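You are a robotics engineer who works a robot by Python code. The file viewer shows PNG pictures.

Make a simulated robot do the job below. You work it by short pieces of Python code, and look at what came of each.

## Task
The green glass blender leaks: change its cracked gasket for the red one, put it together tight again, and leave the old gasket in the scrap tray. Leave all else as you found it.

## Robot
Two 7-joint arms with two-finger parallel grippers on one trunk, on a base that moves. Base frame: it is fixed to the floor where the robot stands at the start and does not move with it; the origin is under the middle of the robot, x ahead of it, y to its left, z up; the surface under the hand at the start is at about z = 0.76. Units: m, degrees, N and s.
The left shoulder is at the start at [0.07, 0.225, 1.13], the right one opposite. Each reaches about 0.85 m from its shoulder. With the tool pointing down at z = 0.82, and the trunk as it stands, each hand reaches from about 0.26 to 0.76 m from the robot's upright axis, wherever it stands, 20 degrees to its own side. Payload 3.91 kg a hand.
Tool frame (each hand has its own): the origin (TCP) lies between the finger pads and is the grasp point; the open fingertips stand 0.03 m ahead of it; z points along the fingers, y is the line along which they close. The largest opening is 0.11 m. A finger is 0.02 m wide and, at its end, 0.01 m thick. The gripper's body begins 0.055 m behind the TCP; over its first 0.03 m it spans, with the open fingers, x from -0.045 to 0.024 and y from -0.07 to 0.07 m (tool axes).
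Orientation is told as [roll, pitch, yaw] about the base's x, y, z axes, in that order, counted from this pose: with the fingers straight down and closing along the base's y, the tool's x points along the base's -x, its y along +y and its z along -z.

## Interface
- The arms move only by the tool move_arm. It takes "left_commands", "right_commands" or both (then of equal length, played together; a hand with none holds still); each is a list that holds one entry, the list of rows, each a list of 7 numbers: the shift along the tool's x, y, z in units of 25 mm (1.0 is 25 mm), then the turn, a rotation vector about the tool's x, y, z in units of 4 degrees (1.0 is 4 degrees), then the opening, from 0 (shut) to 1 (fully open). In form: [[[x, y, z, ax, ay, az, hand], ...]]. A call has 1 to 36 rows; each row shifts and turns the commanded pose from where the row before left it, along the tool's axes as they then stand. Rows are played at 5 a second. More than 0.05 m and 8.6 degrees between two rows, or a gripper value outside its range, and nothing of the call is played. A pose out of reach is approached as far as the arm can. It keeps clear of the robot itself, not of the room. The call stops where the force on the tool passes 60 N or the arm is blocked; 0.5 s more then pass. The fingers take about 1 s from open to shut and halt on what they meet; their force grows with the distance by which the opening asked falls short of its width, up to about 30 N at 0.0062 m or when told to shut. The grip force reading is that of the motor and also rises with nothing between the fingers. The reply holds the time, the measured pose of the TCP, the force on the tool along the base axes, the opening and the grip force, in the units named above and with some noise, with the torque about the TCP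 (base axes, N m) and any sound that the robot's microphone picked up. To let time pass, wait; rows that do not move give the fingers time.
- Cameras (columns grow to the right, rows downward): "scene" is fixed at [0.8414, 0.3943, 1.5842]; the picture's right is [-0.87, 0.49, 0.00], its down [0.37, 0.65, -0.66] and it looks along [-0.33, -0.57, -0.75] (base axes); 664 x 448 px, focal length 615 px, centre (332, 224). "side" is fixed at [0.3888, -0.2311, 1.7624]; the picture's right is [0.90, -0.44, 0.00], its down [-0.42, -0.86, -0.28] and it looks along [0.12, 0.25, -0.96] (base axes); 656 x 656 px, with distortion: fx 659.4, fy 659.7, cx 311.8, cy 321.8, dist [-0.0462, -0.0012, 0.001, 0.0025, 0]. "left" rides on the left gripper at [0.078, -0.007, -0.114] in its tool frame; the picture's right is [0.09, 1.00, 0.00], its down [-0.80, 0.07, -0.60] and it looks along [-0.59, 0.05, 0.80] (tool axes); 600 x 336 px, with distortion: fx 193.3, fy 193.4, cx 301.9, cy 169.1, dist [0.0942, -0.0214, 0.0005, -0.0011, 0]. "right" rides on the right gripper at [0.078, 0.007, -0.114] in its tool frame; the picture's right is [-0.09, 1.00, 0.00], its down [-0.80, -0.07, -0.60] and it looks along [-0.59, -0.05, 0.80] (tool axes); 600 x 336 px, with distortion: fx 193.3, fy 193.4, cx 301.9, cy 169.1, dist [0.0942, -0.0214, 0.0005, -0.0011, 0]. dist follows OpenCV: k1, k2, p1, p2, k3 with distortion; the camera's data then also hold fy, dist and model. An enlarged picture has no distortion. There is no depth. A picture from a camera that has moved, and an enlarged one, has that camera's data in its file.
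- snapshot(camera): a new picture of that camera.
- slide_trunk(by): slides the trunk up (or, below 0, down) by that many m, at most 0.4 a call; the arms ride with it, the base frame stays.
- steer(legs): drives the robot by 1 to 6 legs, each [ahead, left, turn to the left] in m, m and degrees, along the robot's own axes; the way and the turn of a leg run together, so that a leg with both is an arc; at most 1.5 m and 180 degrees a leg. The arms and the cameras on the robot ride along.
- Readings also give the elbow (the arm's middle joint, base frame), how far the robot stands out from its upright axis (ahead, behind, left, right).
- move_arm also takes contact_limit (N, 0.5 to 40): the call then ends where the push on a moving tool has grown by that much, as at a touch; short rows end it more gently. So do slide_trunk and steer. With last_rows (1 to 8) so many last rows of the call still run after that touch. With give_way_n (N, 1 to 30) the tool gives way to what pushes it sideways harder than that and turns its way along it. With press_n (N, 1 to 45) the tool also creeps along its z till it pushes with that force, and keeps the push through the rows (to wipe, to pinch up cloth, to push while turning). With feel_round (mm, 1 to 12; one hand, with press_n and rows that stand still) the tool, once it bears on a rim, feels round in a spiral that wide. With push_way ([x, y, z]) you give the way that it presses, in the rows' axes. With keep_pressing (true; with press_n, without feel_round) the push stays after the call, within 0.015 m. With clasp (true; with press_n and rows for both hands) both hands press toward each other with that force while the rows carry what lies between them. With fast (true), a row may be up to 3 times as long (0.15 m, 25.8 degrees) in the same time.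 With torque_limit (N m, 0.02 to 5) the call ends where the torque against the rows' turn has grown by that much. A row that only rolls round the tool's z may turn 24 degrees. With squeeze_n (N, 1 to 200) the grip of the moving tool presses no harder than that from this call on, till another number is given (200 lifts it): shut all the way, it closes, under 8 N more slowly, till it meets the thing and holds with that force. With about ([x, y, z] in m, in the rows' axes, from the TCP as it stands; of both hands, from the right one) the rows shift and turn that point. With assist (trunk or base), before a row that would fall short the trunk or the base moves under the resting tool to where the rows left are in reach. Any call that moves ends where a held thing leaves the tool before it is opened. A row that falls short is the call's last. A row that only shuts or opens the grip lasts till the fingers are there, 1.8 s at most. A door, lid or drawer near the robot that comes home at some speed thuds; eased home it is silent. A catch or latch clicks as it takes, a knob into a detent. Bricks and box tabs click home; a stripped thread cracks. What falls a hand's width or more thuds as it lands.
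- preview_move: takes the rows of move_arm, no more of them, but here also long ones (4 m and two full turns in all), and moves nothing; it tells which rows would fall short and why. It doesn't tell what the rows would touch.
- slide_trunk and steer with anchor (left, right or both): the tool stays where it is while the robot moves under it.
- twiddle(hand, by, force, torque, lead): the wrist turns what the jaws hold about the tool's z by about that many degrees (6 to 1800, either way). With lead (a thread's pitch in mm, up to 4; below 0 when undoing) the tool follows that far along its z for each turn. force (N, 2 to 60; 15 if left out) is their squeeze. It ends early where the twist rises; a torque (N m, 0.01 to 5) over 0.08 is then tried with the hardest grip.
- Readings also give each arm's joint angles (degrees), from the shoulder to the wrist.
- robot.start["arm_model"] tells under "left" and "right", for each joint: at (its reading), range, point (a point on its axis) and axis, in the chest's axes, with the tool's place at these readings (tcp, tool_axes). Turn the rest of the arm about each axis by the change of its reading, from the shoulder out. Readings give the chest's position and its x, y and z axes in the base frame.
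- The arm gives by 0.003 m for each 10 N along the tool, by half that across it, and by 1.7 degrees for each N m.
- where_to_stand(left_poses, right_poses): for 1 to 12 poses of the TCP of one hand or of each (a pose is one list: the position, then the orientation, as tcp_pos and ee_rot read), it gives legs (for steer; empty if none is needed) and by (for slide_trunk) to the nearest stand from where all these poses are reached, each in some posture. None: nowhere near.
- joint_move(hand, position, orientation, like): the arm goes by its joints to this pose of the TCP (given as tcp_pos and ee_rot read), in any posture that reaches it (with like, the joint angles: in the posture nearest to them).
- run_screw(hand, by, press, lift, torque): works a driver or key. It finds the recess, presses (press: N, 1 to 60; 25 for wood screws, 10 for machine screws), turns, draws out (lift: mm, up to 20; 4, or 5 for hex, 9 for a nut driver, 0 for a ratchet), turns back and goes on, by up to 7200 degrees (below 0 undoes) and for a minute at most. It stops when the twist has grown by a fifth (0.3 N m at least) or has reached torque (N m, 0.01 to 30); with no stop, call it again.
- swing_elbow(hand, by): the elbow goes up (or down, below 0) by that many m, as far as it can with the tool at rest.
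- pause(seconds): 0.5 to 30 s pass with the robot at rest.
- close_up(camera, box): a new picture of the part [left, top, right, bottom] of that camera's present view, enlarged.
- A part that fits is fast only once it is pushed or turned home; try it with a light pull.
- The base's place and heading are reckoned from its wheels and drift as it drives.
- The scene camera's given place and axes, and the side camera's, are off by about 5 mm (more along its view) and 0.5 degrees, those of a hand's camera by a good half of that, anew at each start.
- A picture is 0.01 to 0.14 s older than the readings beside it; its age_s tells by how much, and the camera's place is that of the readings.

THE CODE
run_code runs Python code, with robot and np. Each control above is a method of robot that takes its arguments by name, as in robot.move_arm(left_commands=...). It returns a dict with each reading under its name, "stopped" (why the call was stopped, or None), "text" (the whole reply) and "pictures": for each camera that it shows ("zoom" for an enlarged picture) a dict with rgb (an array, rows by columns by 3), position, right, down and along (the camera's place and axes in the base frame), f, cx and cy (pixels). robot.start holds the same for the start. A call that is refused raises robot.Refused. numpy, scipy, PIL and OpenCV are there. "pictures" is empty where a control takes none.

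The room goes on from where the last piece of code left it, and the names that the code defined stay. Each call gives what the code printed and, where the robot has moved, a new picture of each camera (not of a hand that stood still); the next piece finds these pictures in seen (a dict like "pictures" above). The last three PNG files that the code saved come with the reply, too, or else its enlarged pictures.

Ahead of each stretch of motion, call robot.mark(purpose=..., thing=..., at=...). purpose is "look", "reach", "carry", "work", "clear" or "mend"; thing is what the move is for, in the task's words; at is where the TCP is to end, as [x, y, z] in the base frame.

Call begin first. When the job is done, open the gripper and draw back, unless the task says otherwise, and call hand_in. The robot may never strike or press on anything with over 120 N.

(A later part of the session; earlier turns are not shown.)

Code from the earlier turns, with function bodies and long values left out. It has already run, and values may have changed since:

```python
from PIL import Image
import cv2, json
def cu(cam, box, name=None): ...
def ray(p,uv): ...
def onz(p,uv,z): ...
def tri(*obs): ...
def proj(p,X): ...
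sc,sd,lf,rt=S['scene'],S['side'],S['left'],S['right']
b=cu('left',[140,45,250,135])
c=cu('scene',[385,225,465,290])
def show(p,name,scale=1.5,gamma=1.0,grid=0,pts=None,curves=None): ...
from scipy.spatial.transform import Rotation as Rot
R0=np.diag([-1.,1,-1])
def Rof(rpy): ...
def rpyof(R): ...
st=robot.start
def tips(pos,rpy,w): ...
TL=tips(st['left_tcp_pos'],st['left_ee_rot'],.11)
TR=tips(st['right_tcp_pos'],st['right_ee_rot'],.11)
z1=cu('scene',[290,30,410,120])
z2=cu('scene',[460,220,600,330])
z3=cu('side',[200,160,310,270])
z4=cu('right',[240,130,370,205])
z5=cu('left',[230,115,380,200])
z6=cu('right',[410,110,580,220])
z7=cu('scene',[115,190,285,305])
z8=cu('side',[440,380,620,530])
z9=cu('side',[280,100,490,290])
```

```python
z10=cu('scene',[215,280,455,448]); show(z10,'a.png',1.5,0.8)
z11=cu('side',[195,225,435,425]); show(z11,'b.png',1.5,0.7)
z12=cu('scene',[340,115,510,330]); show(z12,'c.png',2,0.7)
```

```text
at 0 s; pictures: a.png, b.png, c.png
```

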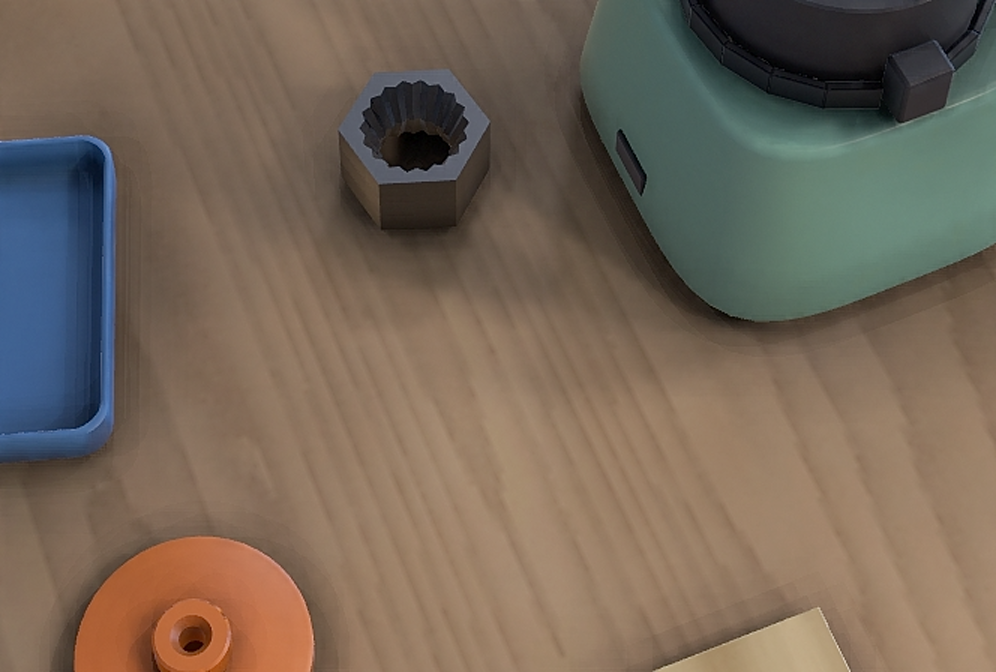

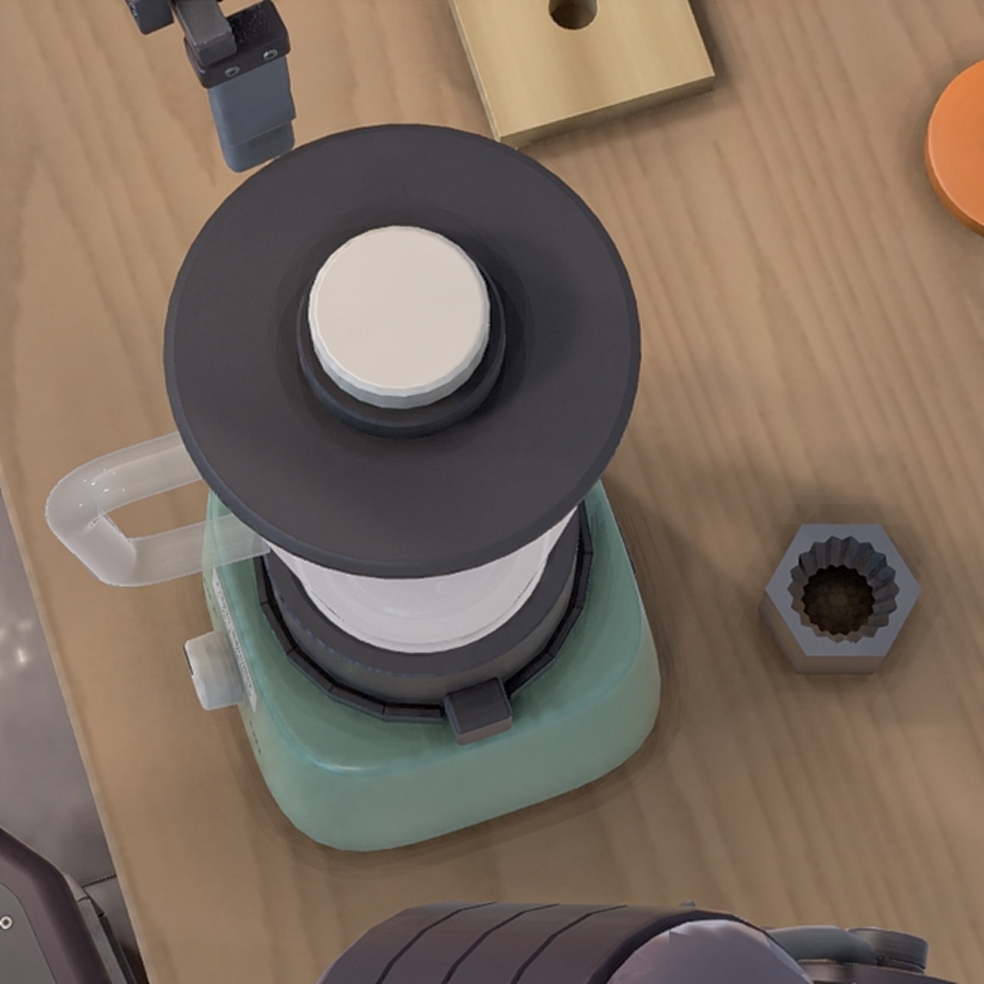

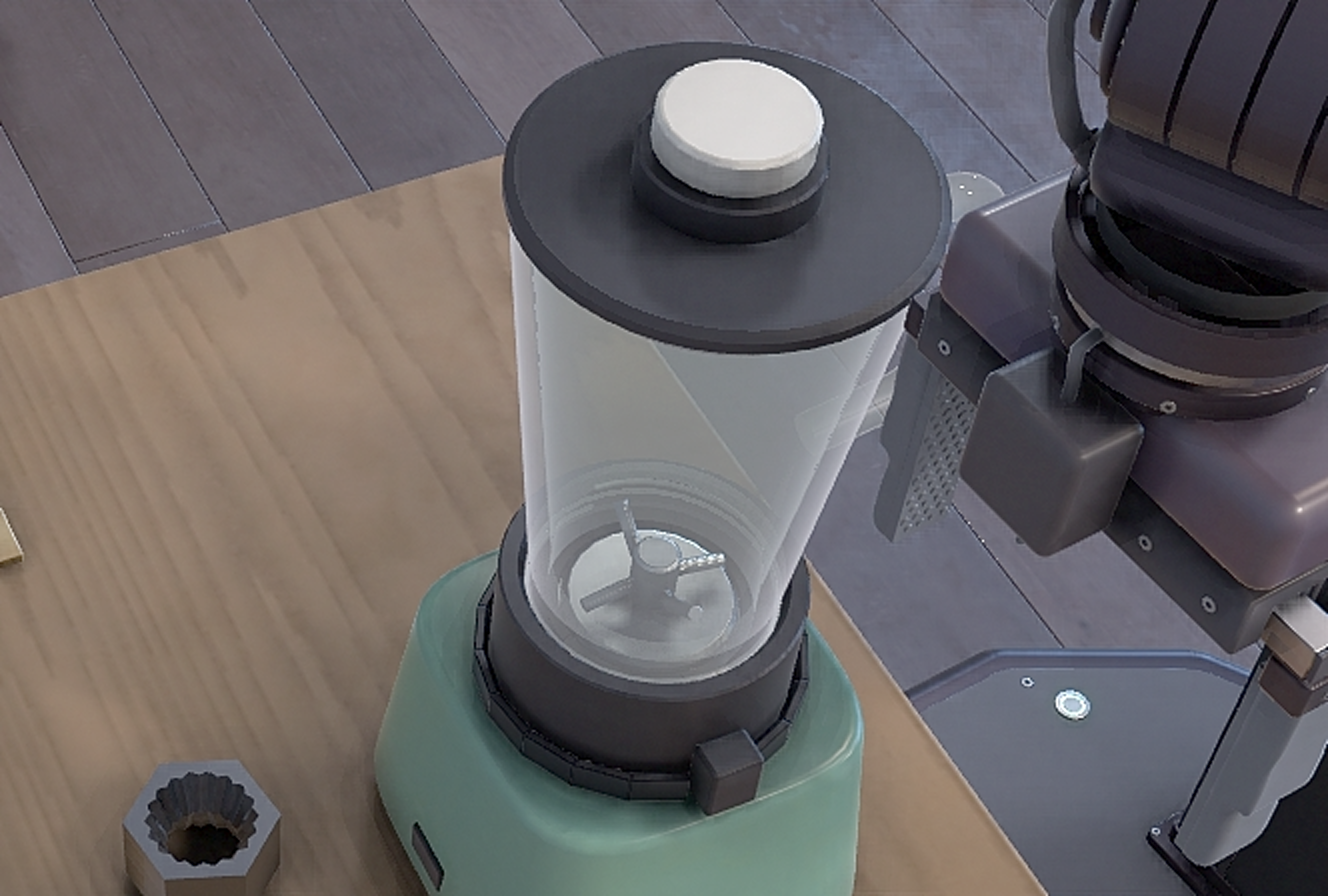

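```python
from scipy.optimize import least_squares
zb,zc=b,c
zr=cu('right',[400,60,500,140])
def O(cam,p,u,v,s,w=1.0): return (cam,p,np.array([(u+.5)/s,(v+.5)/s]),w)
feat={
'bd1':[O('scene',z7,805,110,1.5),O('side',z8,179,829,1.5),O('right',z4,245,104,1.7)],
'bd2':[O('scene',z7,914,341,1.5),O('side',z8,38,474,1.5),O('right',z4,551,110,1.7)],
'bd3':[O('scene',z7,128,592,1.5),O('side',z8,787,201,1.5)],
'bd4':[O('scene',z7,59,335,1.5),O('side',z8,947,541,1.5)],
'five':[O('scene',z7,676,288,1.5),O('side',z8,298,519,1.5),O('right',z4,442,282,1.7)],
'big':[O('side',z9,256,549,1.5),O('left',z5,583,255,1.7),O('right',z6,563,164,1.7)],
'small':[O('side',z9,192,368,1.5),O('left',z5,775,296,1.7),O('right',z6,723,175,1.7)],
'w1':[O('side',z9,172,699,1.5),O('left',z5,494,122,1.7),O('scene',z10,819,607,1.5)],
'w2':[O('side',z9,417,626,1.5),O('left',z5,438,330,1.7),O('right',z6,411,244,1.7)],
'w3':[O('side',z9,289,277,1.5),O('left',z5,793,399,1.7),O('right',z6,705,259,1.7)],
'w4':[O('side',z9,53,343,1.5),O('left',z5,885,208,1.7),O('right',z6,854,86,1.7)],
'green':[O('side',z9,689,207,1.5),O('right',z6,491,481,1.7)],
'orange':[O('side',z9,780,691,1.5),O('scene',z10,191,634,1.5)],
'sock':[O('side',z11,843,589,1.5),O('scene',z10,414,125,1.5)],
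'cap':[O('side',z11,400,308,1.5),O('scene',z12,738,112,2)],
'hub':[O('scene',zc,645,307,2),O('left',zb,472,361,2),O('right',zr,466,160,1)],
}
def tp(hand,v): return np.array(st[hand+'_tcp_pos'])+Rof(st[hand+'_ee_rot'])@np.array(v)
known=[ # fingertip corners (rounded): lower weight
(tp('right',[-.01,-.055,.03]),O('scene',z1,296,295,1.5,.3)),
(tp('right',[.01,-.055,.03]),O('scene',z1,380,268,1.5,.3)),
(tp('right',[-.01,.065,.03]),O('scene',z1,611,621,1.5,.3)),
(tp('right',[.01,.065,.03]),O('scene',z1,699,590,1.5,.3)),
(tp('left',[-.01,-.055,.03]),O('scene',z2,193,155,1.5,.3)),
(tp('left',[-.01,.065,.03]),O('scene',z2,643,632,1.5,.3)),
(tp('left',[.01,-.065,.03]),O('side',z3,466,785,1.5,.3)),
(tp('left',[-.01,-.065,.03]),O('side',z3,604,724,1.5,.3)),
(tp('left',[.01,.055,.03]),O('left',z5,951,156,1.7,.3)),
(tp('left',[-.01,.055,.03]),O('left',z5,908,287,1.7,.3)),
(tp('left',[.01,-.055,.03]),O('left',z5,49,83,1.7,.3)),
(tp('left',[-.01,-.055,.03]),O('left',z5,67,222,1.7,.3)),
(tp('right',[.01,.055,.03]),O('right',z4,971,17,1.7,.3)),
(tp('right',[-.01,.055,.03]),O('right',z4,953,180,1.7,.3)),
(tp('right',[-.01,-.055,.03]),O('right',z4,16,238,1.7,.3)),
]
cams=['scene','side','left','right']
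def corr(p,d):
    # d: shift and turn in the camera's own axes
    M=np.stack([p['right'],p['down'],p['along']],1)
    M2=M@Rot.from_rotvec(d[3:]).as_matrix()
    q=dict(p); q['position']=np.array(p['position'])+M@d[:3]
    q['right'],q['down'],q['along']=M2.T
    return q
names=list(feat)
X0=np.array([tri(*[(o[1],o[2]) for o in feat[n]])[0] for n in names])
def res(x,verbose=False):
    D={c:x[6*i:6*i+6] for i,c in enumerate(cams)};X=x[24:].reshape(-1,3);r=[]
    def e(P,o):
        cam,p,uv,w=o;q=corr(p,D[cam]);dist=np.linalg.norm(P-q['position'])
        return (proj(q,P)[0]-uv)/p['f']*dist/0.0004*w
    for n,P in zip(names,X):
        for o in feat[n]:
            r+=list(e(P,o))
            if verbose: print(n,o[0],(e(P,o)*.4).round(2),end='; ')
    for P,o in known:
        r+=list(e(P,o))
        if verbose: print('K',o[0],(e(P,o)*.4/o[3]).round(2),end='; ')
    for c in cams:
        s=1 if c in('scene','side') else .55
        r+=list(D[c][:3]/(np.array([.004,.004,.007])*s))+list(D[c][3:]/(np.radians(.4)*s))
    return np.array(r)
sol=least_squares(res,np.r_[np.zeros(24),X0.ravel()],x_scale=.001)
res(sol.x,True);print()
CD={c:sol.x[6*i:6*i+6] for i,c in enumerate(cams)}
for c_ in cams: print(c_,(CD[c_][:3]*1000).round(1),np.degrees(CD[c_][3:]).round(2))
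FX=dict(zip(names,sol.x[24:].reshape(-1,3)))
for n in names: print(n,FX[n].round(4))
```

```text
bd1 scene [0.13 0.02]; bd1 side [ 0.12 -0.12]; bd1 right [-0.12 -0.04]; bd2 scene [-0.23  0.04]; bd2 side [-0.33  0.21]; bd2 right [0.12 0.18]; bd3 scene [0.01 0.  ]; bd3 side [ 0.01 -0.  ]; bd4 scene [-0.04 -0.01]; bd4 side [-0.04  0.  ]; five scene [ 0.09 -0.01]; five side [ 0.13 -0.05]; five right [-0.01 -0.06]; big side [-0.21  0.39]; big left [0.31 0.08]; big right [-0.04  0.24]; small side [0.13 0.  ]; small left [-0.02  0.11]; small right [ 0.03 -0.14]; w1 side [ 0.15 -0.42]; w1 left [-0.08 -0.43]; w1 scene [-0.15 -0.09]; w2 side [0.14 0.1 ]; w2 left [0.04 0.12]; w2 right [ 0.07 -0.13]; w3 side [-0.28 -0.04]; w3 left [-0.01 -0.03]; w3 right [-0.09  0.15]; w4 side [ 0.27 -0.06]; w4 left [-0.05  0.04]; w4 right [ 0.06 -0.18]; green side [-0.1  -0.03]; green right [-0.05  0.05]; orange side [0.06 0.01]; orange scene [0.06 0.01]; sock side [0.11 0.01]; sock scene [0.12 0.02]; cap side [-0.04 -0.01]; cap scene [-0.04 -0.  ]; hub scene [-0.03  0.05]; hub left [-0.04  0.02]; hub right [ 0.02 -0.03]; K scene [0.02 0.19]; K scene [ 0.4  -0.08]; K scene [-0.57  0.06]; K scene [-0.14 -0.33]; K scene [ 0.76 -0.14]; K scene [ 0.69 -0.02]; K side [-0.89  0.07]; K side [-1.15  0.15]; K left [-0.84 -0.32]; K left [-1.08  0.07]; K left [ 0.05 -0.11]; K left [-0.05  0.55]; K right [-0.32 -0.32]; K right [-0.42 -1.03]; K right [ 1.03 -0.01]; 
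scene [ 1.2 -1.1  8.9] [ 0.11  0.06 -0.04]
side [-6.   0.4  1.8] [-0.09 -0.22  0.05]
left [-1.4 -2.5 -2. ] [0.21 0.2  0.01]
right [ 0.3 -3.9 -4.1] [ 0.1   0.03 -0.09]
bd1 [ 0.5864 -0.3378  0.763 ]
bd2 [ 0.5976 -0.2388  0.7625]
bd3 [ 0.8249 -0.2644  0.7639]
bd4 [ 0.8139 -0.3635  0.7635]
five [ 0.6529 -0.28    0.7765]
big [0.6228 0.1895 0.7736]
small [0.6341 0.2633 0.7742]
w1 [0.5718 0.1516 0.7739]
w2 [0.6606 0.1384 0.7741]
w3 [0.6814 0.2811 0.7744]
w4 [0.5938 0.2945 0.7736]
green [0.8228 0.2402 0.7803]
orange [0.7596 0.0593 0.7822]
sock [ 0.6037 -0.0728  0.7928]
cap [ 0.4634 -0.0109  1.1157]
hub [ 0.4624 -0.0128  0.9241]
at 0 s; pictures: 029_zoom.png
```

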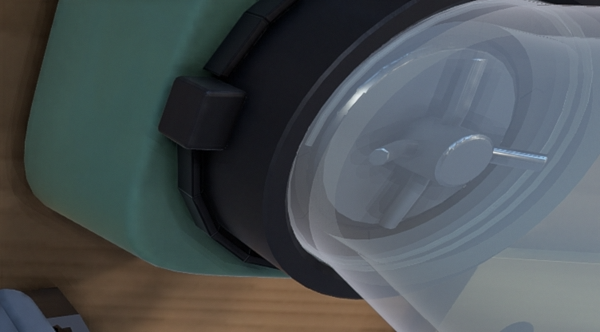

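```python
def C(cam,p): return corr(p,CD[cam])
def circ(c,r,n=90):
    t=np.linspace(0,2*np.pi,n,endpoint=False); return np.array(c)+r*np.stack([np.cos(t),np.sin(t),0*t],1)
def fitcirc(obs,x0,fix={}):
    # obs: list of (pic, [uv...]) ; horizontal circle cx,cy,z,r
    free=[i for i in range(4) if i not in fix]
    def full(x):
        f=np.array(x0,float); f[free]=x
        for i,v in fix.items(): f[i]=v
        return f
    def rr(x):
        f=full(x)
        return [np.linalg.norm(onz(p,uv,f[2])[:2]-f[:2])-f[3] for p,U in obs for uv in U]
    s=least_squares(rr,np.array(x0,float)[free],x_scale=.001)
    return full(s.x).round(4),(np.array(s.fun)*1000).round(1)
def U(L,s): return [((u+.5)/s,(v+.5)/s) for u,v in L]
Z11=C('side',z11);Z12=C('scene',z12);ZC=C('scene',zc);ZB=C('left',zb);ZR=C('right',zr)
print('lid',fitcirc([(Z11,U([(165,350),(400,124),(640,345),(250,182),(560,183)],1.5)),(Z12,U([(720,41),(600,65),(850,72),(504,170),(951,205)],2))],[.463,-.011,1.09,.065]))
print('collar top',fitcirc([(ZC,U([(116,370),(1150,420),(690,803),(300,668),(1000,700),(165,190)],2)),(ZR,U([(265,200),(350,297),(300,92),(380,22)],1))],[.463,-.011,.92,.05]))
print('collar in',fitcirc([(ZC,U([(180,350),(1085,440),(680,745),(330,625),(960,645)],2))],[.463,-.011,.92,.045],{2:.921}))
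print('red out',fitcirc([(C('side',z8),U([(558,420),(710,275),(865,435),(720,581),(605,316),(820,320)],1.5)),(C('scene',z7),U([(118,400),(290,268),(415,360),(180,300),(380,296)],1.5))],[.77,-.31,.775,.04]))
print('red in',fitcirc([(C('side',z8),U([(600,415),(821,430),(725,541),(640,505),(790,520)],1.5)),(C('scene',z7),U([(158,400),(376,365),(250,466),(340,432),(190,452)],1.5))],[.77,-.31,.775,.03]))
ax=np.array([.463,-.0115])
cs=[circ([*ax,1.1157],.0205),circ([*ax,1.104],.0225),circ([*ax,1.104],.0265),circ([*ax,1.093],.0265),circ([*ax,1.093],.063),circ([*ax,.921],.051)]
show(Z12,'a.png',2,.7,curves=cs);show(Z11,'b.png',1.5,.7,curves=cs)
```

```text
lid (array([ 0.4626, -0.011 ,  1.0889,  0.0621]), array([-0.2,  0.4,  0.8, -0.9, -0.1,  0.3, -2.1,  1.6,  0.4, -0.2]))
collar top (array([ 0.4622, -0.0131,  0.9123,  0.0517]), array([ 0.1,  0.1,  0.8, -0.6, -0.4,  0.1, -0.9,  0.2,  1.7, -1.1]))
collar in (array([ 0.4671, -0.0081,  0.921 ,  0.0446]), array([-0. ,  0.3,  0.6, -0.2, -0.7]))
red out (array([ 0.7682, -0.3079,  0.7753,  0.0417]), array([ 0.7, -0.2, -0.4,  0. , -1.6,  1.9, -0.8, -0.3,  0.7,  0.1, -0.2]))
red in (array([ 0.7679, -0.3083,  0.7738,  0.0304]), array([-0.2, -0.3, -0.1, -0.5,  0.6, -0.2,  0.5,  0.1, -0. ,  0.1]))
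at 0 s; pictures: a.png, b.png
```

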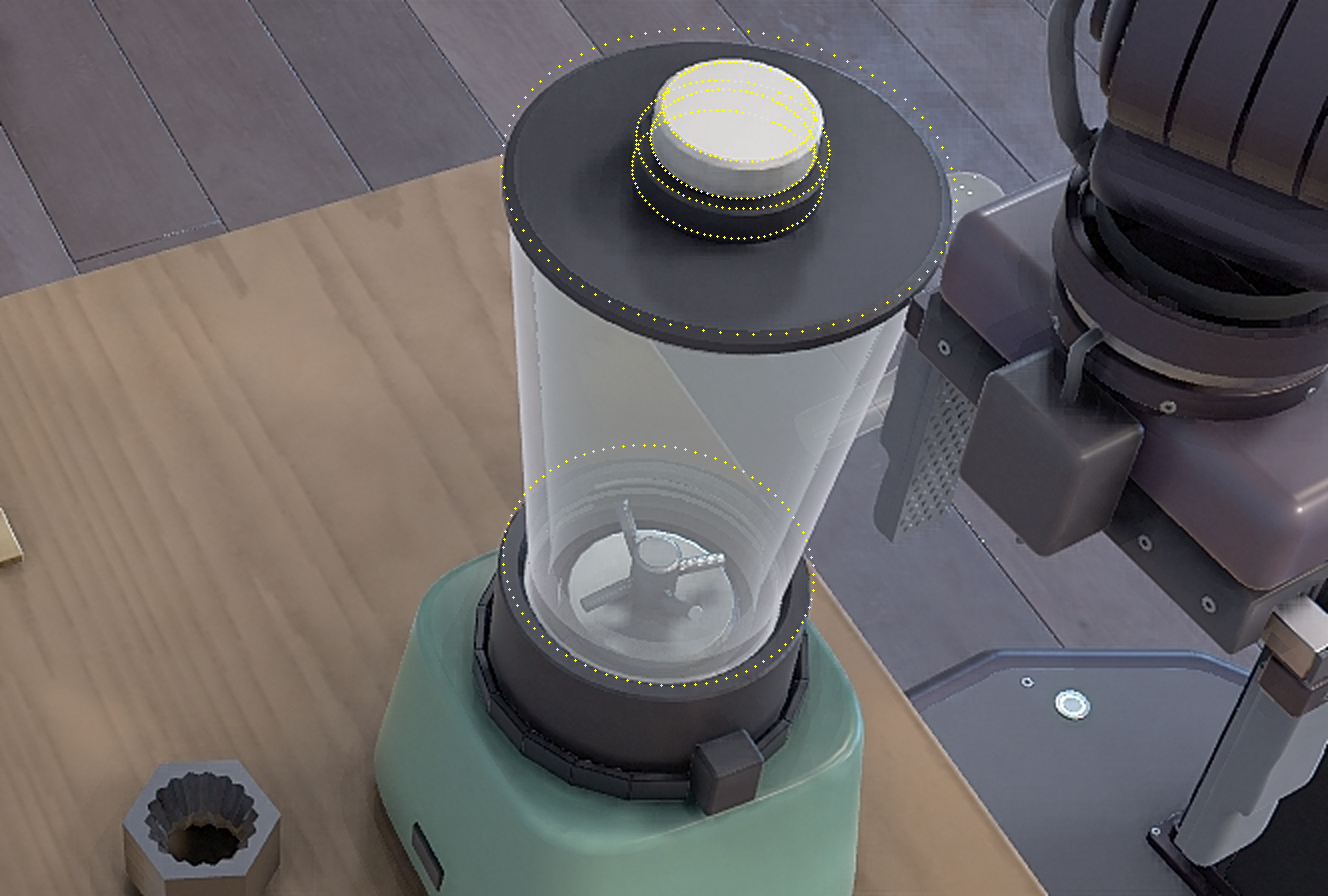

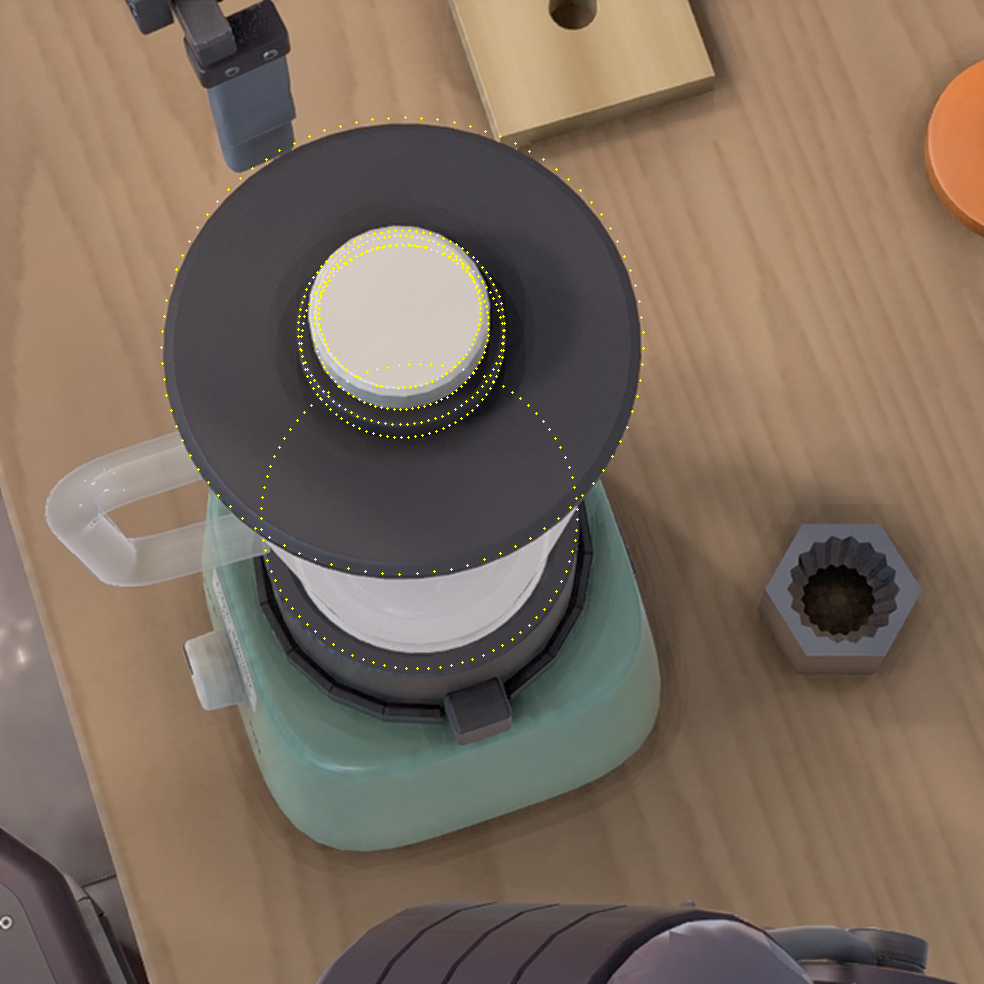

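```python
SD=C('side',sd);SC=C('scene',sc)
print('tray',[onz(SD,uv,.775).round(3) for uv in [(468,281),(551,280),(558,360),(473,361)]])
print('table edge',[onz(SD,uv,.757).round(3) for uv in [(160,200),(230,420),(265,520),(340,605),(650,490)]])
LP=[[.463,-.011,1.123,0,0,0],[.463,-.011,1.18,0,0,0],[.47,.2,1.18,0,0,0]]
RP=[[.768,-.308,.797,0,0,-6],[.785,-.107,.81,0,0,0],[.463,-.012,.94,0,0,0],[.58,-.17,.79,0,0,0]]
r=robot.where_to_stand(left_poses=LP,right_poses=RP);print(r['text'])
r=robot.where_to_stand(right_poses=RP[:1]);print(r['text'])
r=robot.where_to_stand(right_poses=RP[1:2]);print(r['text'])
r=robot.where_to_stand(left_poses=LP);print(r['text'])
```

```text
tray [array([ 0.755, -0.019,  0.775]), array([ 0.875, -0.075,  0.775]), array([ 0.817, -0.191,  0.775]), array([ 0.698, -0.135,  0.775])]
table edge [array([0.368, 0.337, 0.757]), array([ 0.326, -0.052,  0.757]), array([ 0.312, -0.208,  0.757]), array([ 0.359, -0.36 ,  0.757]), array([ 0.845, -0.421,  0.757])]
legs: [[0.15, 0.0, 0.0], [0.0, 0.0, 15.0]]
by: 0.0
legs: [[0.15, 0.0, 0.0], [0.0, 0.0, 15.0]]
by: 0.0
legs: [[0.15, 0.075, 0.0], [0.0, 0.0, 15.0]]
by: 0.0
legs: []
by: 0.0
at 0 s; pictures: scene, side
```

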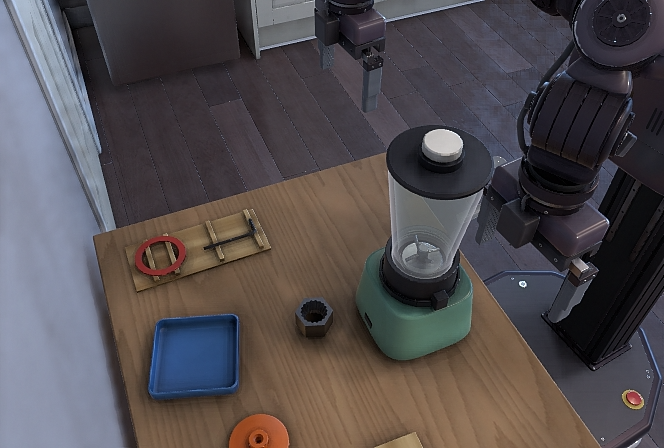

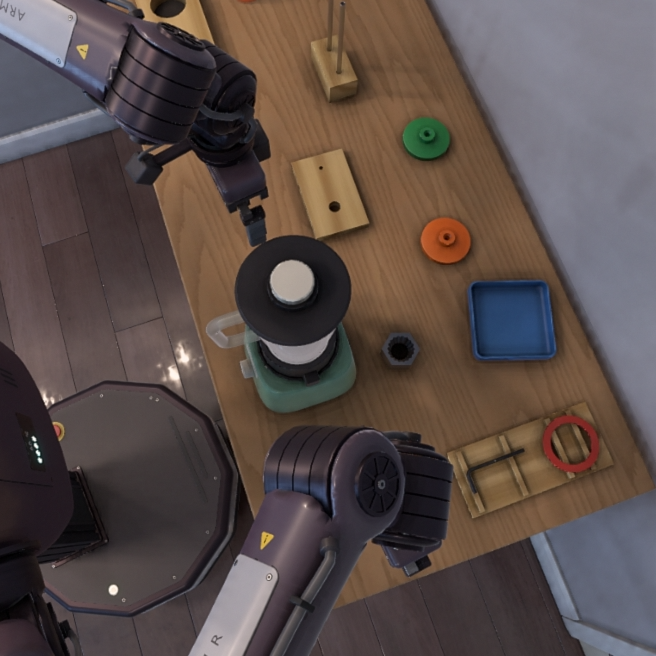

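```python
from scipy.spatial.transform import Slerp
last=dict(st)
def upd(r):
    global last
    for k,v in r.items():
        if k not in('pictures',): last[k]=v
    return r
def pose(h): return np.array(last[h+'_tcp_pos'],float),Rof(last[h+'_ee_rot'])
def torows(p,R,P,Rs,G):
    rows=[]
    for q,Q,g in zip(P,Rs,G):
        d=R.T@(q-p)/.025; w=np.degrees(Rot.from_matrix(R.T@Q).as_rotvec())/4
        rows.append([*map(float,d),*map(float,w),float(np.clip(g,0,1))]);p,R=q,Q
    return rows
def path(p,R,g,wps,step=.03,astep=7.0,smooth=.04,n=None,ease=True):
    # wps: list of (pos, rpy or matrix or None, opening or None); rounded corners, eased ends
    K=[(np.array(p,float),R,g)]
    for q,o,gg in wps:
        Q=K[-1][1] if o is None else (np.array(o) if np.shape(o)==(3,3) else Rof(o))
        K.append((np.array(q,float),Q,K[-1][2] if gg is None else gg))
    L=[max(np.linalg.norm(b[0]-a[0])/step,np.degrees(Rot.from_matrix(a[1].T@b[1]).magnitude())/astep,1e-3) for a,b in zip(K,K[1:])]
    s=np.r_[0,np.cumsum(L)];sl=Slerp(s,Rot.from_matrix([k[1] for k in K]))
    PP=np.array([k[0] for k in K]);GG=np.array([k[2] for k in K])
    def lin(t):
        t=np.asarray(t); return np.stack([np.interp(t,s,PP[:,i]) for i in range(3)],-1)
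    N=n or int(np.ceil(s[-1]*(1.15 if ease else 1)+(1 if ease else 0)))
    u=np.arange(1,N+1)/N
    if ease and N>3:
        v=np.minimum(1,np.minimum((np.arange(N)+1)/2.0,(N-np.arange(N))/2.5));u=np.cumsum(v)/v.sum()
    T=np.clip(u*s[-1],0,s[-1]);P=[]
    for t in T:
        w=min(smooth/step,t,s[-1]-t)
        P.append(lin(np.linspace(t-w,t+w,9)).mean(0))
    return P,list(sl(T).as_matrix()),list(np.interp(T,s,GG))
def mk(h,wps,g=None,start=None,**k):
    p,R=start or pose(h)
    if g is None: g=min(1,last[h+'_gripper_width']/.11)
    return torows(p,R,*path(p,R,g,wps,**k))
def prev(h,wps):
    p,R=pose(h)
    rows=torows(p,R,[np.array(w[0],float) for w in wps],[Rof(w[1]) for w in wps],[1]*len(wps))
    return robot.preview_move(**{h+'_commands':[rows]})['text']
for d in (.10,.12,.14):
    for nm,t in (('gasket',[.768,-.308,.797]),('tray',[.775,-.11,.80])):
        print(d,nm,prev('right',[([t[0]-d,t[1],t[2]+.06],[0,0,0]),([t[0]-d,t[1],t[2]],[0,0,0])]))
```

```text
0.1 gasket right hand would fall short: row 1, 2 (row 1: joint 1, 2 at its end (1 is at the shoulder); short by 0.108 m and 0.0 degrees; another posture of the arm reaches the last pose; with assist the robot looks for a place from which the rows are in reach)
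0.1 tray right hand would fall short: row 1, 2 (row 1: joint 2, 5 at its end (1 is at the shoulder); short by 0.218 m and 0.0 degrees; another posture of the arm reaches the last pose; with assist the robot looks for a place from which the rows are in reach)
0.12 gasket right hand would fall short: row 1, 2 (row 1: joint 1, 2 at its end (1 is at the shoulder); short by 0.085 m and 0.0 degrees; another posture of the arm reaches the last pose; with assist the robot looks for a place from which the rows are in reach)
0.12 tray right hand would fall short: row 1, 2 (row 1: joint 2, 5 at its end (1 is at the shoulder); short by 0.198 m and 0.0 degrees; another posture of the arm reaches the last pose; with assist the robot looks for a place from which the rows are in reach)
0.14 gasket right hand would fall short: row 1, 2 (row 1: joint 1, 2 at its end (1 is at the shoulder); short by 0.058 m and 0.0 degrees; another posture of the arm reaches the last pose; with assist the robot looks for a place from which the rows are in reach)
0.14 tray right hand would fall short: row 1, 2 (row 1: joint 2, 5 at its end (1 is at the shoulder); short by 0.178 m and 0.0 degrees; another posture of the arm reaches the last pose; with assist the robot looks for a place from which the rows are in reach)
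at 0 s; pictures: scene, side
```

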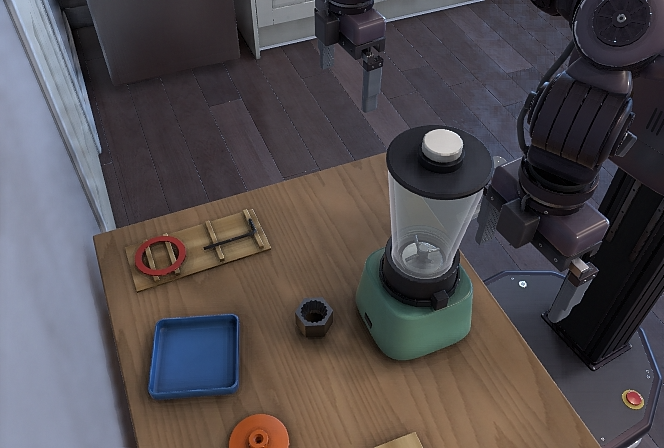

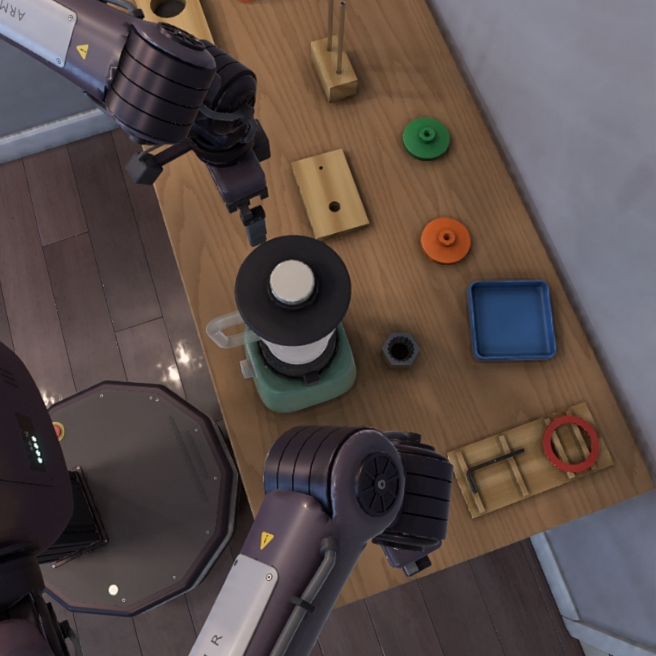

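```python
AM=st['arm_model']
def fk(h,q,chest=None):
    m=AM[h];R=np.eye(3);t=np.zeros(3);pts=[];axs=[]
    for i in range(7):
        a=np.array(m['axis'][i]);a=a/np.linalg.norm(a);p=np.array(m['point'][i])
        pts.append(R@p+t);axs.append(R@a)
        Ri=Rot.from_rotvec(a*np.radians(q[i]-m['at'][i])).as_matrix()
        t=R@(p-Ri@p)+t;R=R@Ri
    P=R@np.array(m['tcp'])+t;T=R@np.array(m['tool_axes']).T
    c=np.array(chest if chest is not None else last['chest position'])
    return P+c,T,np.array(pts)+c,np.array(axs)
print(fk('right',st['right_joint angles'])[:2],fk('left',st['left_joint angles'])[0])
def ik(h,P,T,q0,chest=None,wm=0.002,iters=80):
    rg=np.array(AM[h]['range']);q=np.array(q0,float);mid=rg.mean(1);half=(rg[:,1]-rg[:,0])/2
    for it in range(iters):
        p,R,pts,axs=fk(h,q,chest)
        e=np.r_[P-p,Rot.from_matrix(T@R.T).as_rotvec()*.3]
        J=np.r_[np.cross(axs,p-pts).T,axs.T*.3]
        Jp=J.T@np.linalg.inv(J@J.T+1e-4*np.eye(6))
        u=(q-mid)/half;g=-(u**7)*.15
        dq=Jp@e+(np.eye(7)-Jp@J)@g*(it<iters-12)
        dq*=min(1,.3/max(1e-9,np.abs(dq).max()))
        q=np.clip(q+np.degrees(dq),rg[:,0],rg[:,1])
    p,R,pts,_=fk(h,q,chest)
    err=np.linalg.norm(P-p)+.3*Rot.from_matrix(T@R.T).magnitude()
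    return q,err,np.minimum(q-rg[:,0],rg[:,1]-q).min(),pts[3]
rng=np.random.default_rng(0)
def allik(h,P,rpy,chest,n=14):
    rg=np.array(AM[h]['range']);out=[]
    for i in range(n):
        q,e,m,el=ik(h,np.array(P),Rof(rpy),rng.uniform(rg[:,0],rg[:,1]),chest)
        if e<.002 and not any(np.abs(q-o[0]).max()<12 for o in out): out.append((q,m,el))
    return out
ch=np.array([.0043+.14,-.0015,1.1288])
for nm,h,P,o in [('gasket','right',[.768,-.308,.797],[0,0,0]),('tray','right',[.775,-.11,.80],[0,0,0]),('hub','right',[.463,-.012,.94],[0,0,0]),('jar','left',[.463,-.011,1.123],[0,0,0]),('jarup','left',[.463,-.011,1.18],[0,0,-60])]:
    print(nm)
    for q,m,el in allik(h,P,o,ch): print('  ',q.round(0),round(m),el.round(2))
```

```text
(array([ 0.44364309, -0.24933017,  1.06944654]), array([[-9.99999246e-01, -2.83957589e-04,  6.60973254e-03],
       [-2.90300641e-04,  9.99998668e-01, -1.84357955e-03],
       [-6.60929568e-03, -1.84480769e-03, -9.99997986e-01]])) [0.45430856 0.13897864 1.0666081 ]
gasket
   [  91.   -9.  115.   44.   73.   19. -128.] 11 [ 0.51 -0.2   1.13]
   [  46.    8.  -11.   54.   55. -106.  -52.] 9 [ 0.44 -0.26  0.94]
   [  92.   26. -116.   44.  -73.   19.  111.] 11 [ 0.49 -0.34  1.13]
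tray
   [  46.   -8.  -18.   55.   35. -104.  -16.] 11 [ 0.44 -0.18  0.94]
   [  90.    1. -116.   35.  -75.   21.  126.] 9 [ 0.51 -0.21  1.12]
   [  48.   -9.    5.   52.  -45. -104.   49.] 11 [ 0.44 -0.18  0.94]
hub
jar
   [ 161.   13. -111.  112.  -55.   62. -164.] 8 [0.31 0.27 1.41]
jarup
   [ 161.   11. -107.  101.  -74.   68.  120.] 9 [0.31 0.26 1.41]
at 0 s; pictures: none, as the robot has not moved
```

```python
def rodr(a,th):
    K=np.array([[0,-a[2],a[1]],[a[2],0,-a[0]],[-a[1],a[0],0]])
    return np.eye(3)+np.sin(th)[:,None,None]*K+(1-np.cos(th))[:,None,None]*(K@K)
def bfk(h,Q):
    m=AM[h];n=len(Q);R=np.tile(np.eye(3),(n,1,1));t=np.zeros((n,3));pts=[];axs=[]
    for i in range(7):
        a=np.array(m['axis'][i]);a=a/np.linalg.norm(a);p=np.array(m['point'][i])
        pts.append(R@p+t);axs.append(R@a)
        Ri=rodr(a,np.radians(Q[:,i]-m['at'][i]))
        t=(R@(p-Ri@p)[...,None])[...,0]+t;R=R@Ri
    return R@np.array(m['tcp'])+t,R@np.array(m['tool_axes']).T,np.stack(pts,1),np.stack(axs,1)
def bik(h,P,zdir,n=120,iters=50,seeds=None):
    # position and tool z only (free roll); chest frame
    rg=np.array(AM[h]['range']);Q=rng.uniform(rg[:,0],rg[:,1],(n,7)) if seeds is None else seeds.copy()
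    for it in range(iters):
        p,R,pts,axs=bfk(h,Q);z=R[:,:,2]
        e=np.c_[P-p,(zdir-z)*.3]
        J=np.concatenate([np.cross(axs,p[:,None]-pts),np.cross(axs,z[:,None])*.3],2).transpose(0,2,1)
        lim=((Q<=rg[:,0]+.01)|(Q>=rg[:,1]-.01))&(it%3>0)
        J=J*(~lim)[:,None,:]
        dq=(J.transpose(0,2,1)@np.linalg.solve(J@J.transpose(0,2,1)+2e-4*np.eye(6),e[...,None]))[...,0]
        dq*=np.minimum(1,.4/np.maximum(1e-9,np.abs(dq).max(1)))[:,None]
        Q=np.clip(Q+np.degrees(dq),rg[:,0],rg[:,1])
    p,R,pts,axs=bfk(h,Q);ok=(np.linalg.norm(P-p,axis=1)<.001)&(np.linalg.norm(zdir-R[:,:,2],axis=1)<.005)
    mg=np.minimum(Q-rg[:,0],rg[:,1]-Q)[:,:6].min(1)
    return Q[ok],mg[ok],pts[ok,3]
def tochest(P,dx,dy,hd,dz):
    return Rot.from_euler('z',-hd,degrees=True).apply(np.array(P)-[dx,dy,0])-[.0043,-.0015,1.1288+dz]
def best(h,P,stand,n=150):
    Q,m,el=bik(h,tochest(P,*stand),np.array([0,0,-1.]),n);out={}
    for q,mm,e in zip(Q,m,el):
        k=('A' if (q[1]>90) else 'B')+('+' if q[2]>0 else '-')+('+' if q[4]>0 else '-')+('u' if q[5]>-40 else 'd')
        if mm>out.get(k,(-1,))[0]: out[k]=(mm,q,e)
    return out
import time;t0=time.time()
T_=[('gasket','right',[.768,-.308,.797]),('tray','right',[.775,-.11,.80]),('hub','right',[.463,-.012,.94]),('hubup','right',[.463,-.012,1.0]),('jar','left',[.463,-.011,1.123]),('jarup','left',[.463,-.011,1.175])]
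for stand in [(0,0,0,0),(.12,0,0,0),(.12,0,15,0),(.12,.06,0,0),(.15,0,15,0),(.12,0,15,.08),(.12,0,15,-.08)]:
    print(stand)
    for nm,h,P in T_:
        o=best(h,P,stand);print('   ',nm,{k:round(v[0]) for k,v in sorted(o.items())})
print(time.time()-t0)
```

```text
(0, 0, 0, 0)
    gasket {}
    tray {}
    hub {'B--u': 23}
    hubup {'B--u': 22}
    jar {'B--u': 18}
    jarup {'B--u': 14}
(0.12, 0, 0, 0)
    gasket {'B++d': 13, 'B++u': 5, 'B+-d': 17, 'B-+d': 16, 'B--d': 4, 'B--u': 17}
    tray {'B++d': 4, 'B++u': 10, 'B+-d': 17, 'B-+d': 15, 'B--d': 19, 'B--u': 13}
    hub {'B-+u': 0, 'B--u': 23}
    hubup {'B--u': 24}
    jar {'B--u': 10}
    jarup {'B--u': 10}
(0.12, 0, 15, 0)
    gasket {'A+-u': 3, 'B++d': 7, 'B++u': 18, 'B+-d': 7, 'B-+d': 2, 'B--u': 17}
    tray {'B++d': 7, 'B++u': 8, 'B+-d': 7, 'B-+d': 6, 'B--u': 18}
    hub {'A+-u': 0, 'B--u': 11}
    hubup {'A+-u': 2, 'B--u': 12}
    jar {'B--u': 18}
    jarup {'B--u': 11}
(0.12, 0.06, 0, 0)
    gasket {'B++d': 21, 'B++u': 13, 'B+-d': 22, 'B-+d': 19, 'B--d': 0, 'B--u': 12}
    tray {'B++d': 6, 'B++u': 10, 'B+-d': 18, 'B-+d': 16, 'B--d': 13, 'B--u': 15}
    hub {'B--u': 15}
    hubup {'B--u': 17}
    jar {'B--u': 15}
    jarup {'B--u': 12}
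(0.15, 0, 15, 0)
    gasket {'A+-u': 8, 'A--u': 0, 'B++d': 4, 'B++u': 21, 'B+-d': 4, 'B--u': 17}
    tray {'B++d': 4, 'B++u': 5, 'B+-d': 4, 'B-+d': 3, 'B--u': 18}
    hub {'A+-u': 0, 'B--u': 6}
    hubup {'A+-u': 3, 'B--u': 8}
    jar {'B--u': 17}
    jarup {'B--u': 11}
(0.12, 0, 15, 0.08)
    gasket {'B++d': 20, 'B++u': 22, 'B+-d': 20, 'B--u': 22}
    tray {'B++d': 18, 'B++u': 8, 'B+-d': 19, 'B-+d': 21, 'B--d': 2, 'B--u': 17}
    hub {'B--u': 12}
    hubup {'A+-u': 1, 'B--u': 11}
    jar {'B-+u': 0, 'B--u': 21}
    jarup {'B--u': 14}
(0.12, 0, 15, -0.08)
    gasket {'A+-u': 9, 'B++u': 21, 'B--u': 11}
    tray {'B++u': 8, 'B--u': 15}
    hub {'A+-u': 1, 'B--u': 13}
    hubup {'A+-u': 2, 'B--u': 15}
    jar {'B--u': 4}
    jarup {'B-+u': 6}
7.613787412643433
at 0 s; pictures: none, as the robot has not moved
```

```python
T_=[('gasket','right',[.768,-.308,.797]),('gasketup','right',[.768,-.308,.86]),('tray','right',[.785,-.11,.80]),('trayup','right',[.775,-.11,.87]),('hub','right',[.463,-.012,.92]),('hubup','right',[.463,-.012,1.0]),('jar','left',[.463,-.011,1.123]),('jarup','left',[.463,-.011,1.175]),('park','left',[.5,.25,1.12])]
for stand in [(.12,0,0,0),(.12,0,0,.06),(.13,.03,0,0),(.13,.03,0,.06),(.14,.04,0,0),(.14,.04,0,.06),(.13,0,6,.05),(.14,.06,0,.03)]:
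    print(stand,[(nm,round(best(h,P,stand,250).get('B--u',[-1])[0])) for nm,h,P in T_])
for nm,h,P in T_:
    o=best(h,P,(.13,.03,0,0),300)['B--u'];print(nm,o[1].round(0),(o[2]+[.134,.03,1.129]).round(2))
```

```text
(0.12, 0, 0, 0) [('gasket', 15), ('gasketup', 13), ('tray', 0), ('trayup', 10), ('hub', 22), ('hubup', 24), ('jar', 15), ('jarup', 4), ('park', 0)]
(0.12, 0, 0, 0.06) [('gasket', 16), ('gasketup', 16), ('tray', -1), ('trayup', 13), ('hub', 25), ('hubup', 23), ('jar', 21), ('jarup', 15), ('park', 5)]
(0.13, 0.03, 0, 0) [('gasket', 14), ('gasketup', 12), ('tray', 15), ('trayup', 14), ('hub', 17), ('hubup', 19), ('jar', 17), ('jarup', 10), ('park', 2)]
(0.13, 0.03, 0, 0.06) [('gasket', 19), ('gasketup', 15), ('tray', 6), ('trayup', 13), ('hub', 20), ('hubup', 18), ('jar', 23), ('jarup', 18), ('park', 8)]
(0.14, 0.04, 0, 0) [('gasket', 18), ('gasketup', 13), ('tray', 16), ('trayup', 14), ('hub', 15), ('hubup', 16), ('jar', 14), ('jarup', 10), ('park', 2)]
(0.14, 0.04, 0, 0.06) [('gasket', 20), ('gasketup', 18), ('tray', 18), ('trayup', 18), ('hub', 17), ('hubup', 15), ('jar', 23), ('jarup', 18), ('park', 8)]
(0.13, 0, 6, 0.05) [('gasket', 20), ('gasketup', 15), ('tray', 20), ('trayup', 16), ('hub', 18), ('hubup', 16), ('jar', 20), ('jarup', 17), ('park', 10)]
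(0.14, 0.06, 0, 0.03) [('gasket', 18), ('gasketup', 15), ('tray', 18), ('trayup', 16), ('hub', 13), ('hubup', 12), ('jar', 18), ('jarup', 14), ('park', 6)]
gasket [  94.   23. -129.   39.  -67.   31. -124.] [ 0.48 -0.3   1.14]
gasketup [ 102.   24. -133.   44.  -71.   35.  -69.] [ 0.48 -0.3   1.18]
tray [  92.   -2. -132.   30.  -67.   37.  -98.] [ 0.5  -0.17  1.13]
trayup [ 103.    4. -131.   44.  -70.   38.   20.] [ 0.5  -0.2   1.19]
hub [ 126.   20. -113.  127.  -62.   22.  126.] [ 0.44 -0.28  1.3 ]
hubup [ 138.   23. -109.  125.  -64.   37. -124.] [ 0.39 -0.29  1.34]
jar [ 153.    8. -105.  104.  -66.   59. -124.] [0.34 0.28 1.39]
jarup [ 159.    5. -106.   96.  -73.   67. -137.] [0.31 0.27 1.41]
park [ 168.   40. -135.  118.  -82.   54.   63.] [0.26 0.44 1.36]
at 0 s; pictures: none, as the robot has not moved
```

```python
def rep(r,h=('left','right')):
    upd(r);print('stopped:',r.get('stopped'))
    for l in r['text'].split('\n'):
        if not any(l.startswith(o+'_') for o in ('left','right') if o not in h) and not l.startswith(('chest axes','stands out','trunk travel')): print('  ',l)
    return r
robot.mark(purpose='reach',thing='blender jar',at=[.463,-.011,1.123])
r=upd(robot.slide_trunk(by=.06));print(r['stopped'])
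r=rep(robot.steer(legs=[[.14,.04,0]]))
```

```text
None
stopped: None
   time: 3.5
   left_tcp_pos: [0.5986, 0.1826, 1.124]
   left_ee_rot: [0.0, 0.0, 0.2]
   left_wrist_force: [0.1, 0.8, 0.4]
   left_ft_torque: [0.02, 0.0, 0.02]
   left_gripper_width: 0.1099
   left_grip_force: 0.1
   left_joint angles: [138.2, 30.0, -115.5, 101.8, -83.7, 39.8, 154.5]
   left_elbow: [0.394, 0.4035, 1.3837]
   right_tcp_pos: [0.5888, -0.2057, 1.1266]
   right_ee_rot: [0.0, 0.1, 0.2]
   right_wrist_force: [-0.6, 0.4, 0.5]
   right_ft_torque: [0.02, -0.01, -0.04]
   right_gripper_width: 0.11
   right_grip_force: 0.0
   right_joint angles: [-20.6, 145.1, 34.9, 108.6, -70.4, 47.0, 144.7]
   right_elbow: [0.3169, -0.3444, 1.4216]
   robot x, y, heading: [0.1403, 0.0394, 0.2]
   chest position: [0.1455, 0.0416, 1.1891]
at 3 s; pictures: scene, right, left, side
```

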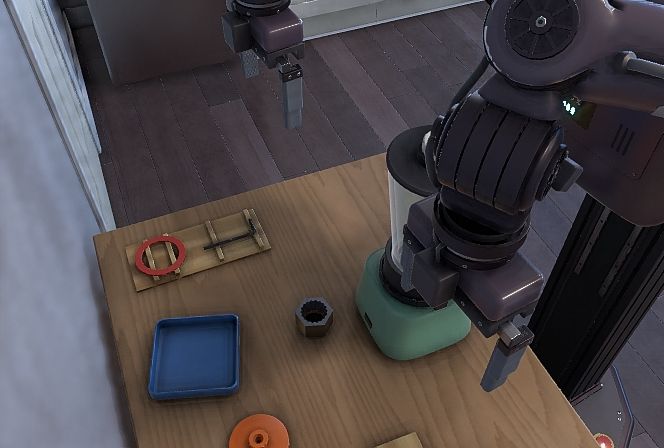

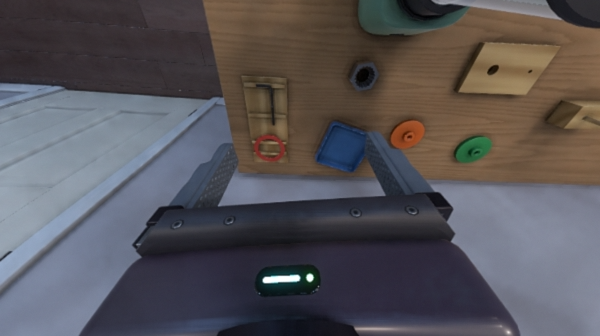

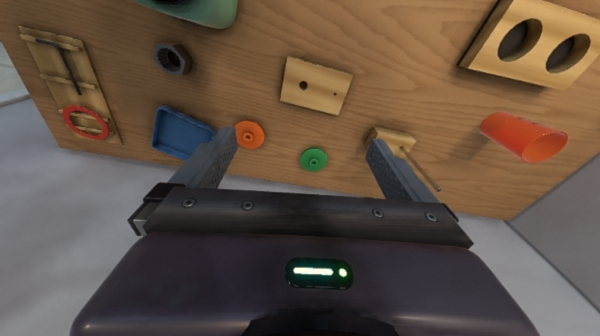

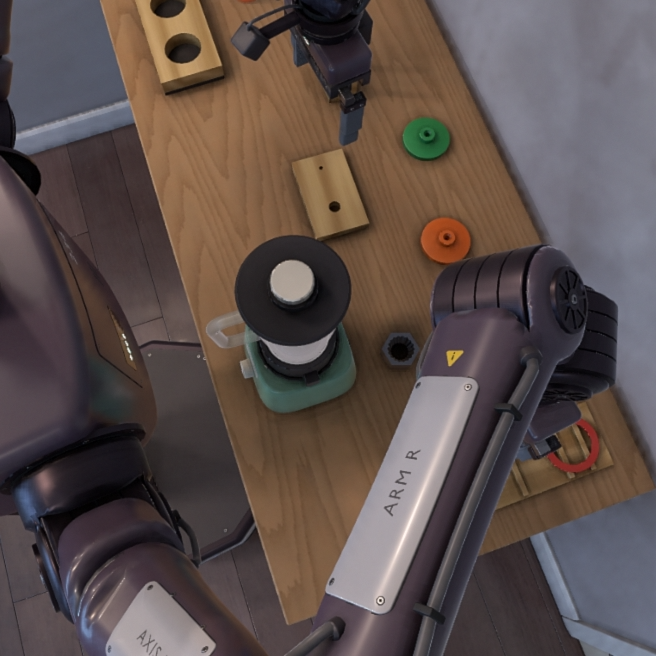

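```python
y1=cu('right',[225,55,395,170]);y2=cu('right',[380,25,570,175]);y3=cu('left',[220,45,400,180])
P_=list(FX.values())
show(C('right',y1),'a.png',2,.8,pts=P_);show(C('right',y2),'b.png',2,.8,pts=P_);show(C('left',y3),'c.png',2,.8,pts=P_)
```

```text
at 3 s; pictures: a.png, b.png, c.png
```

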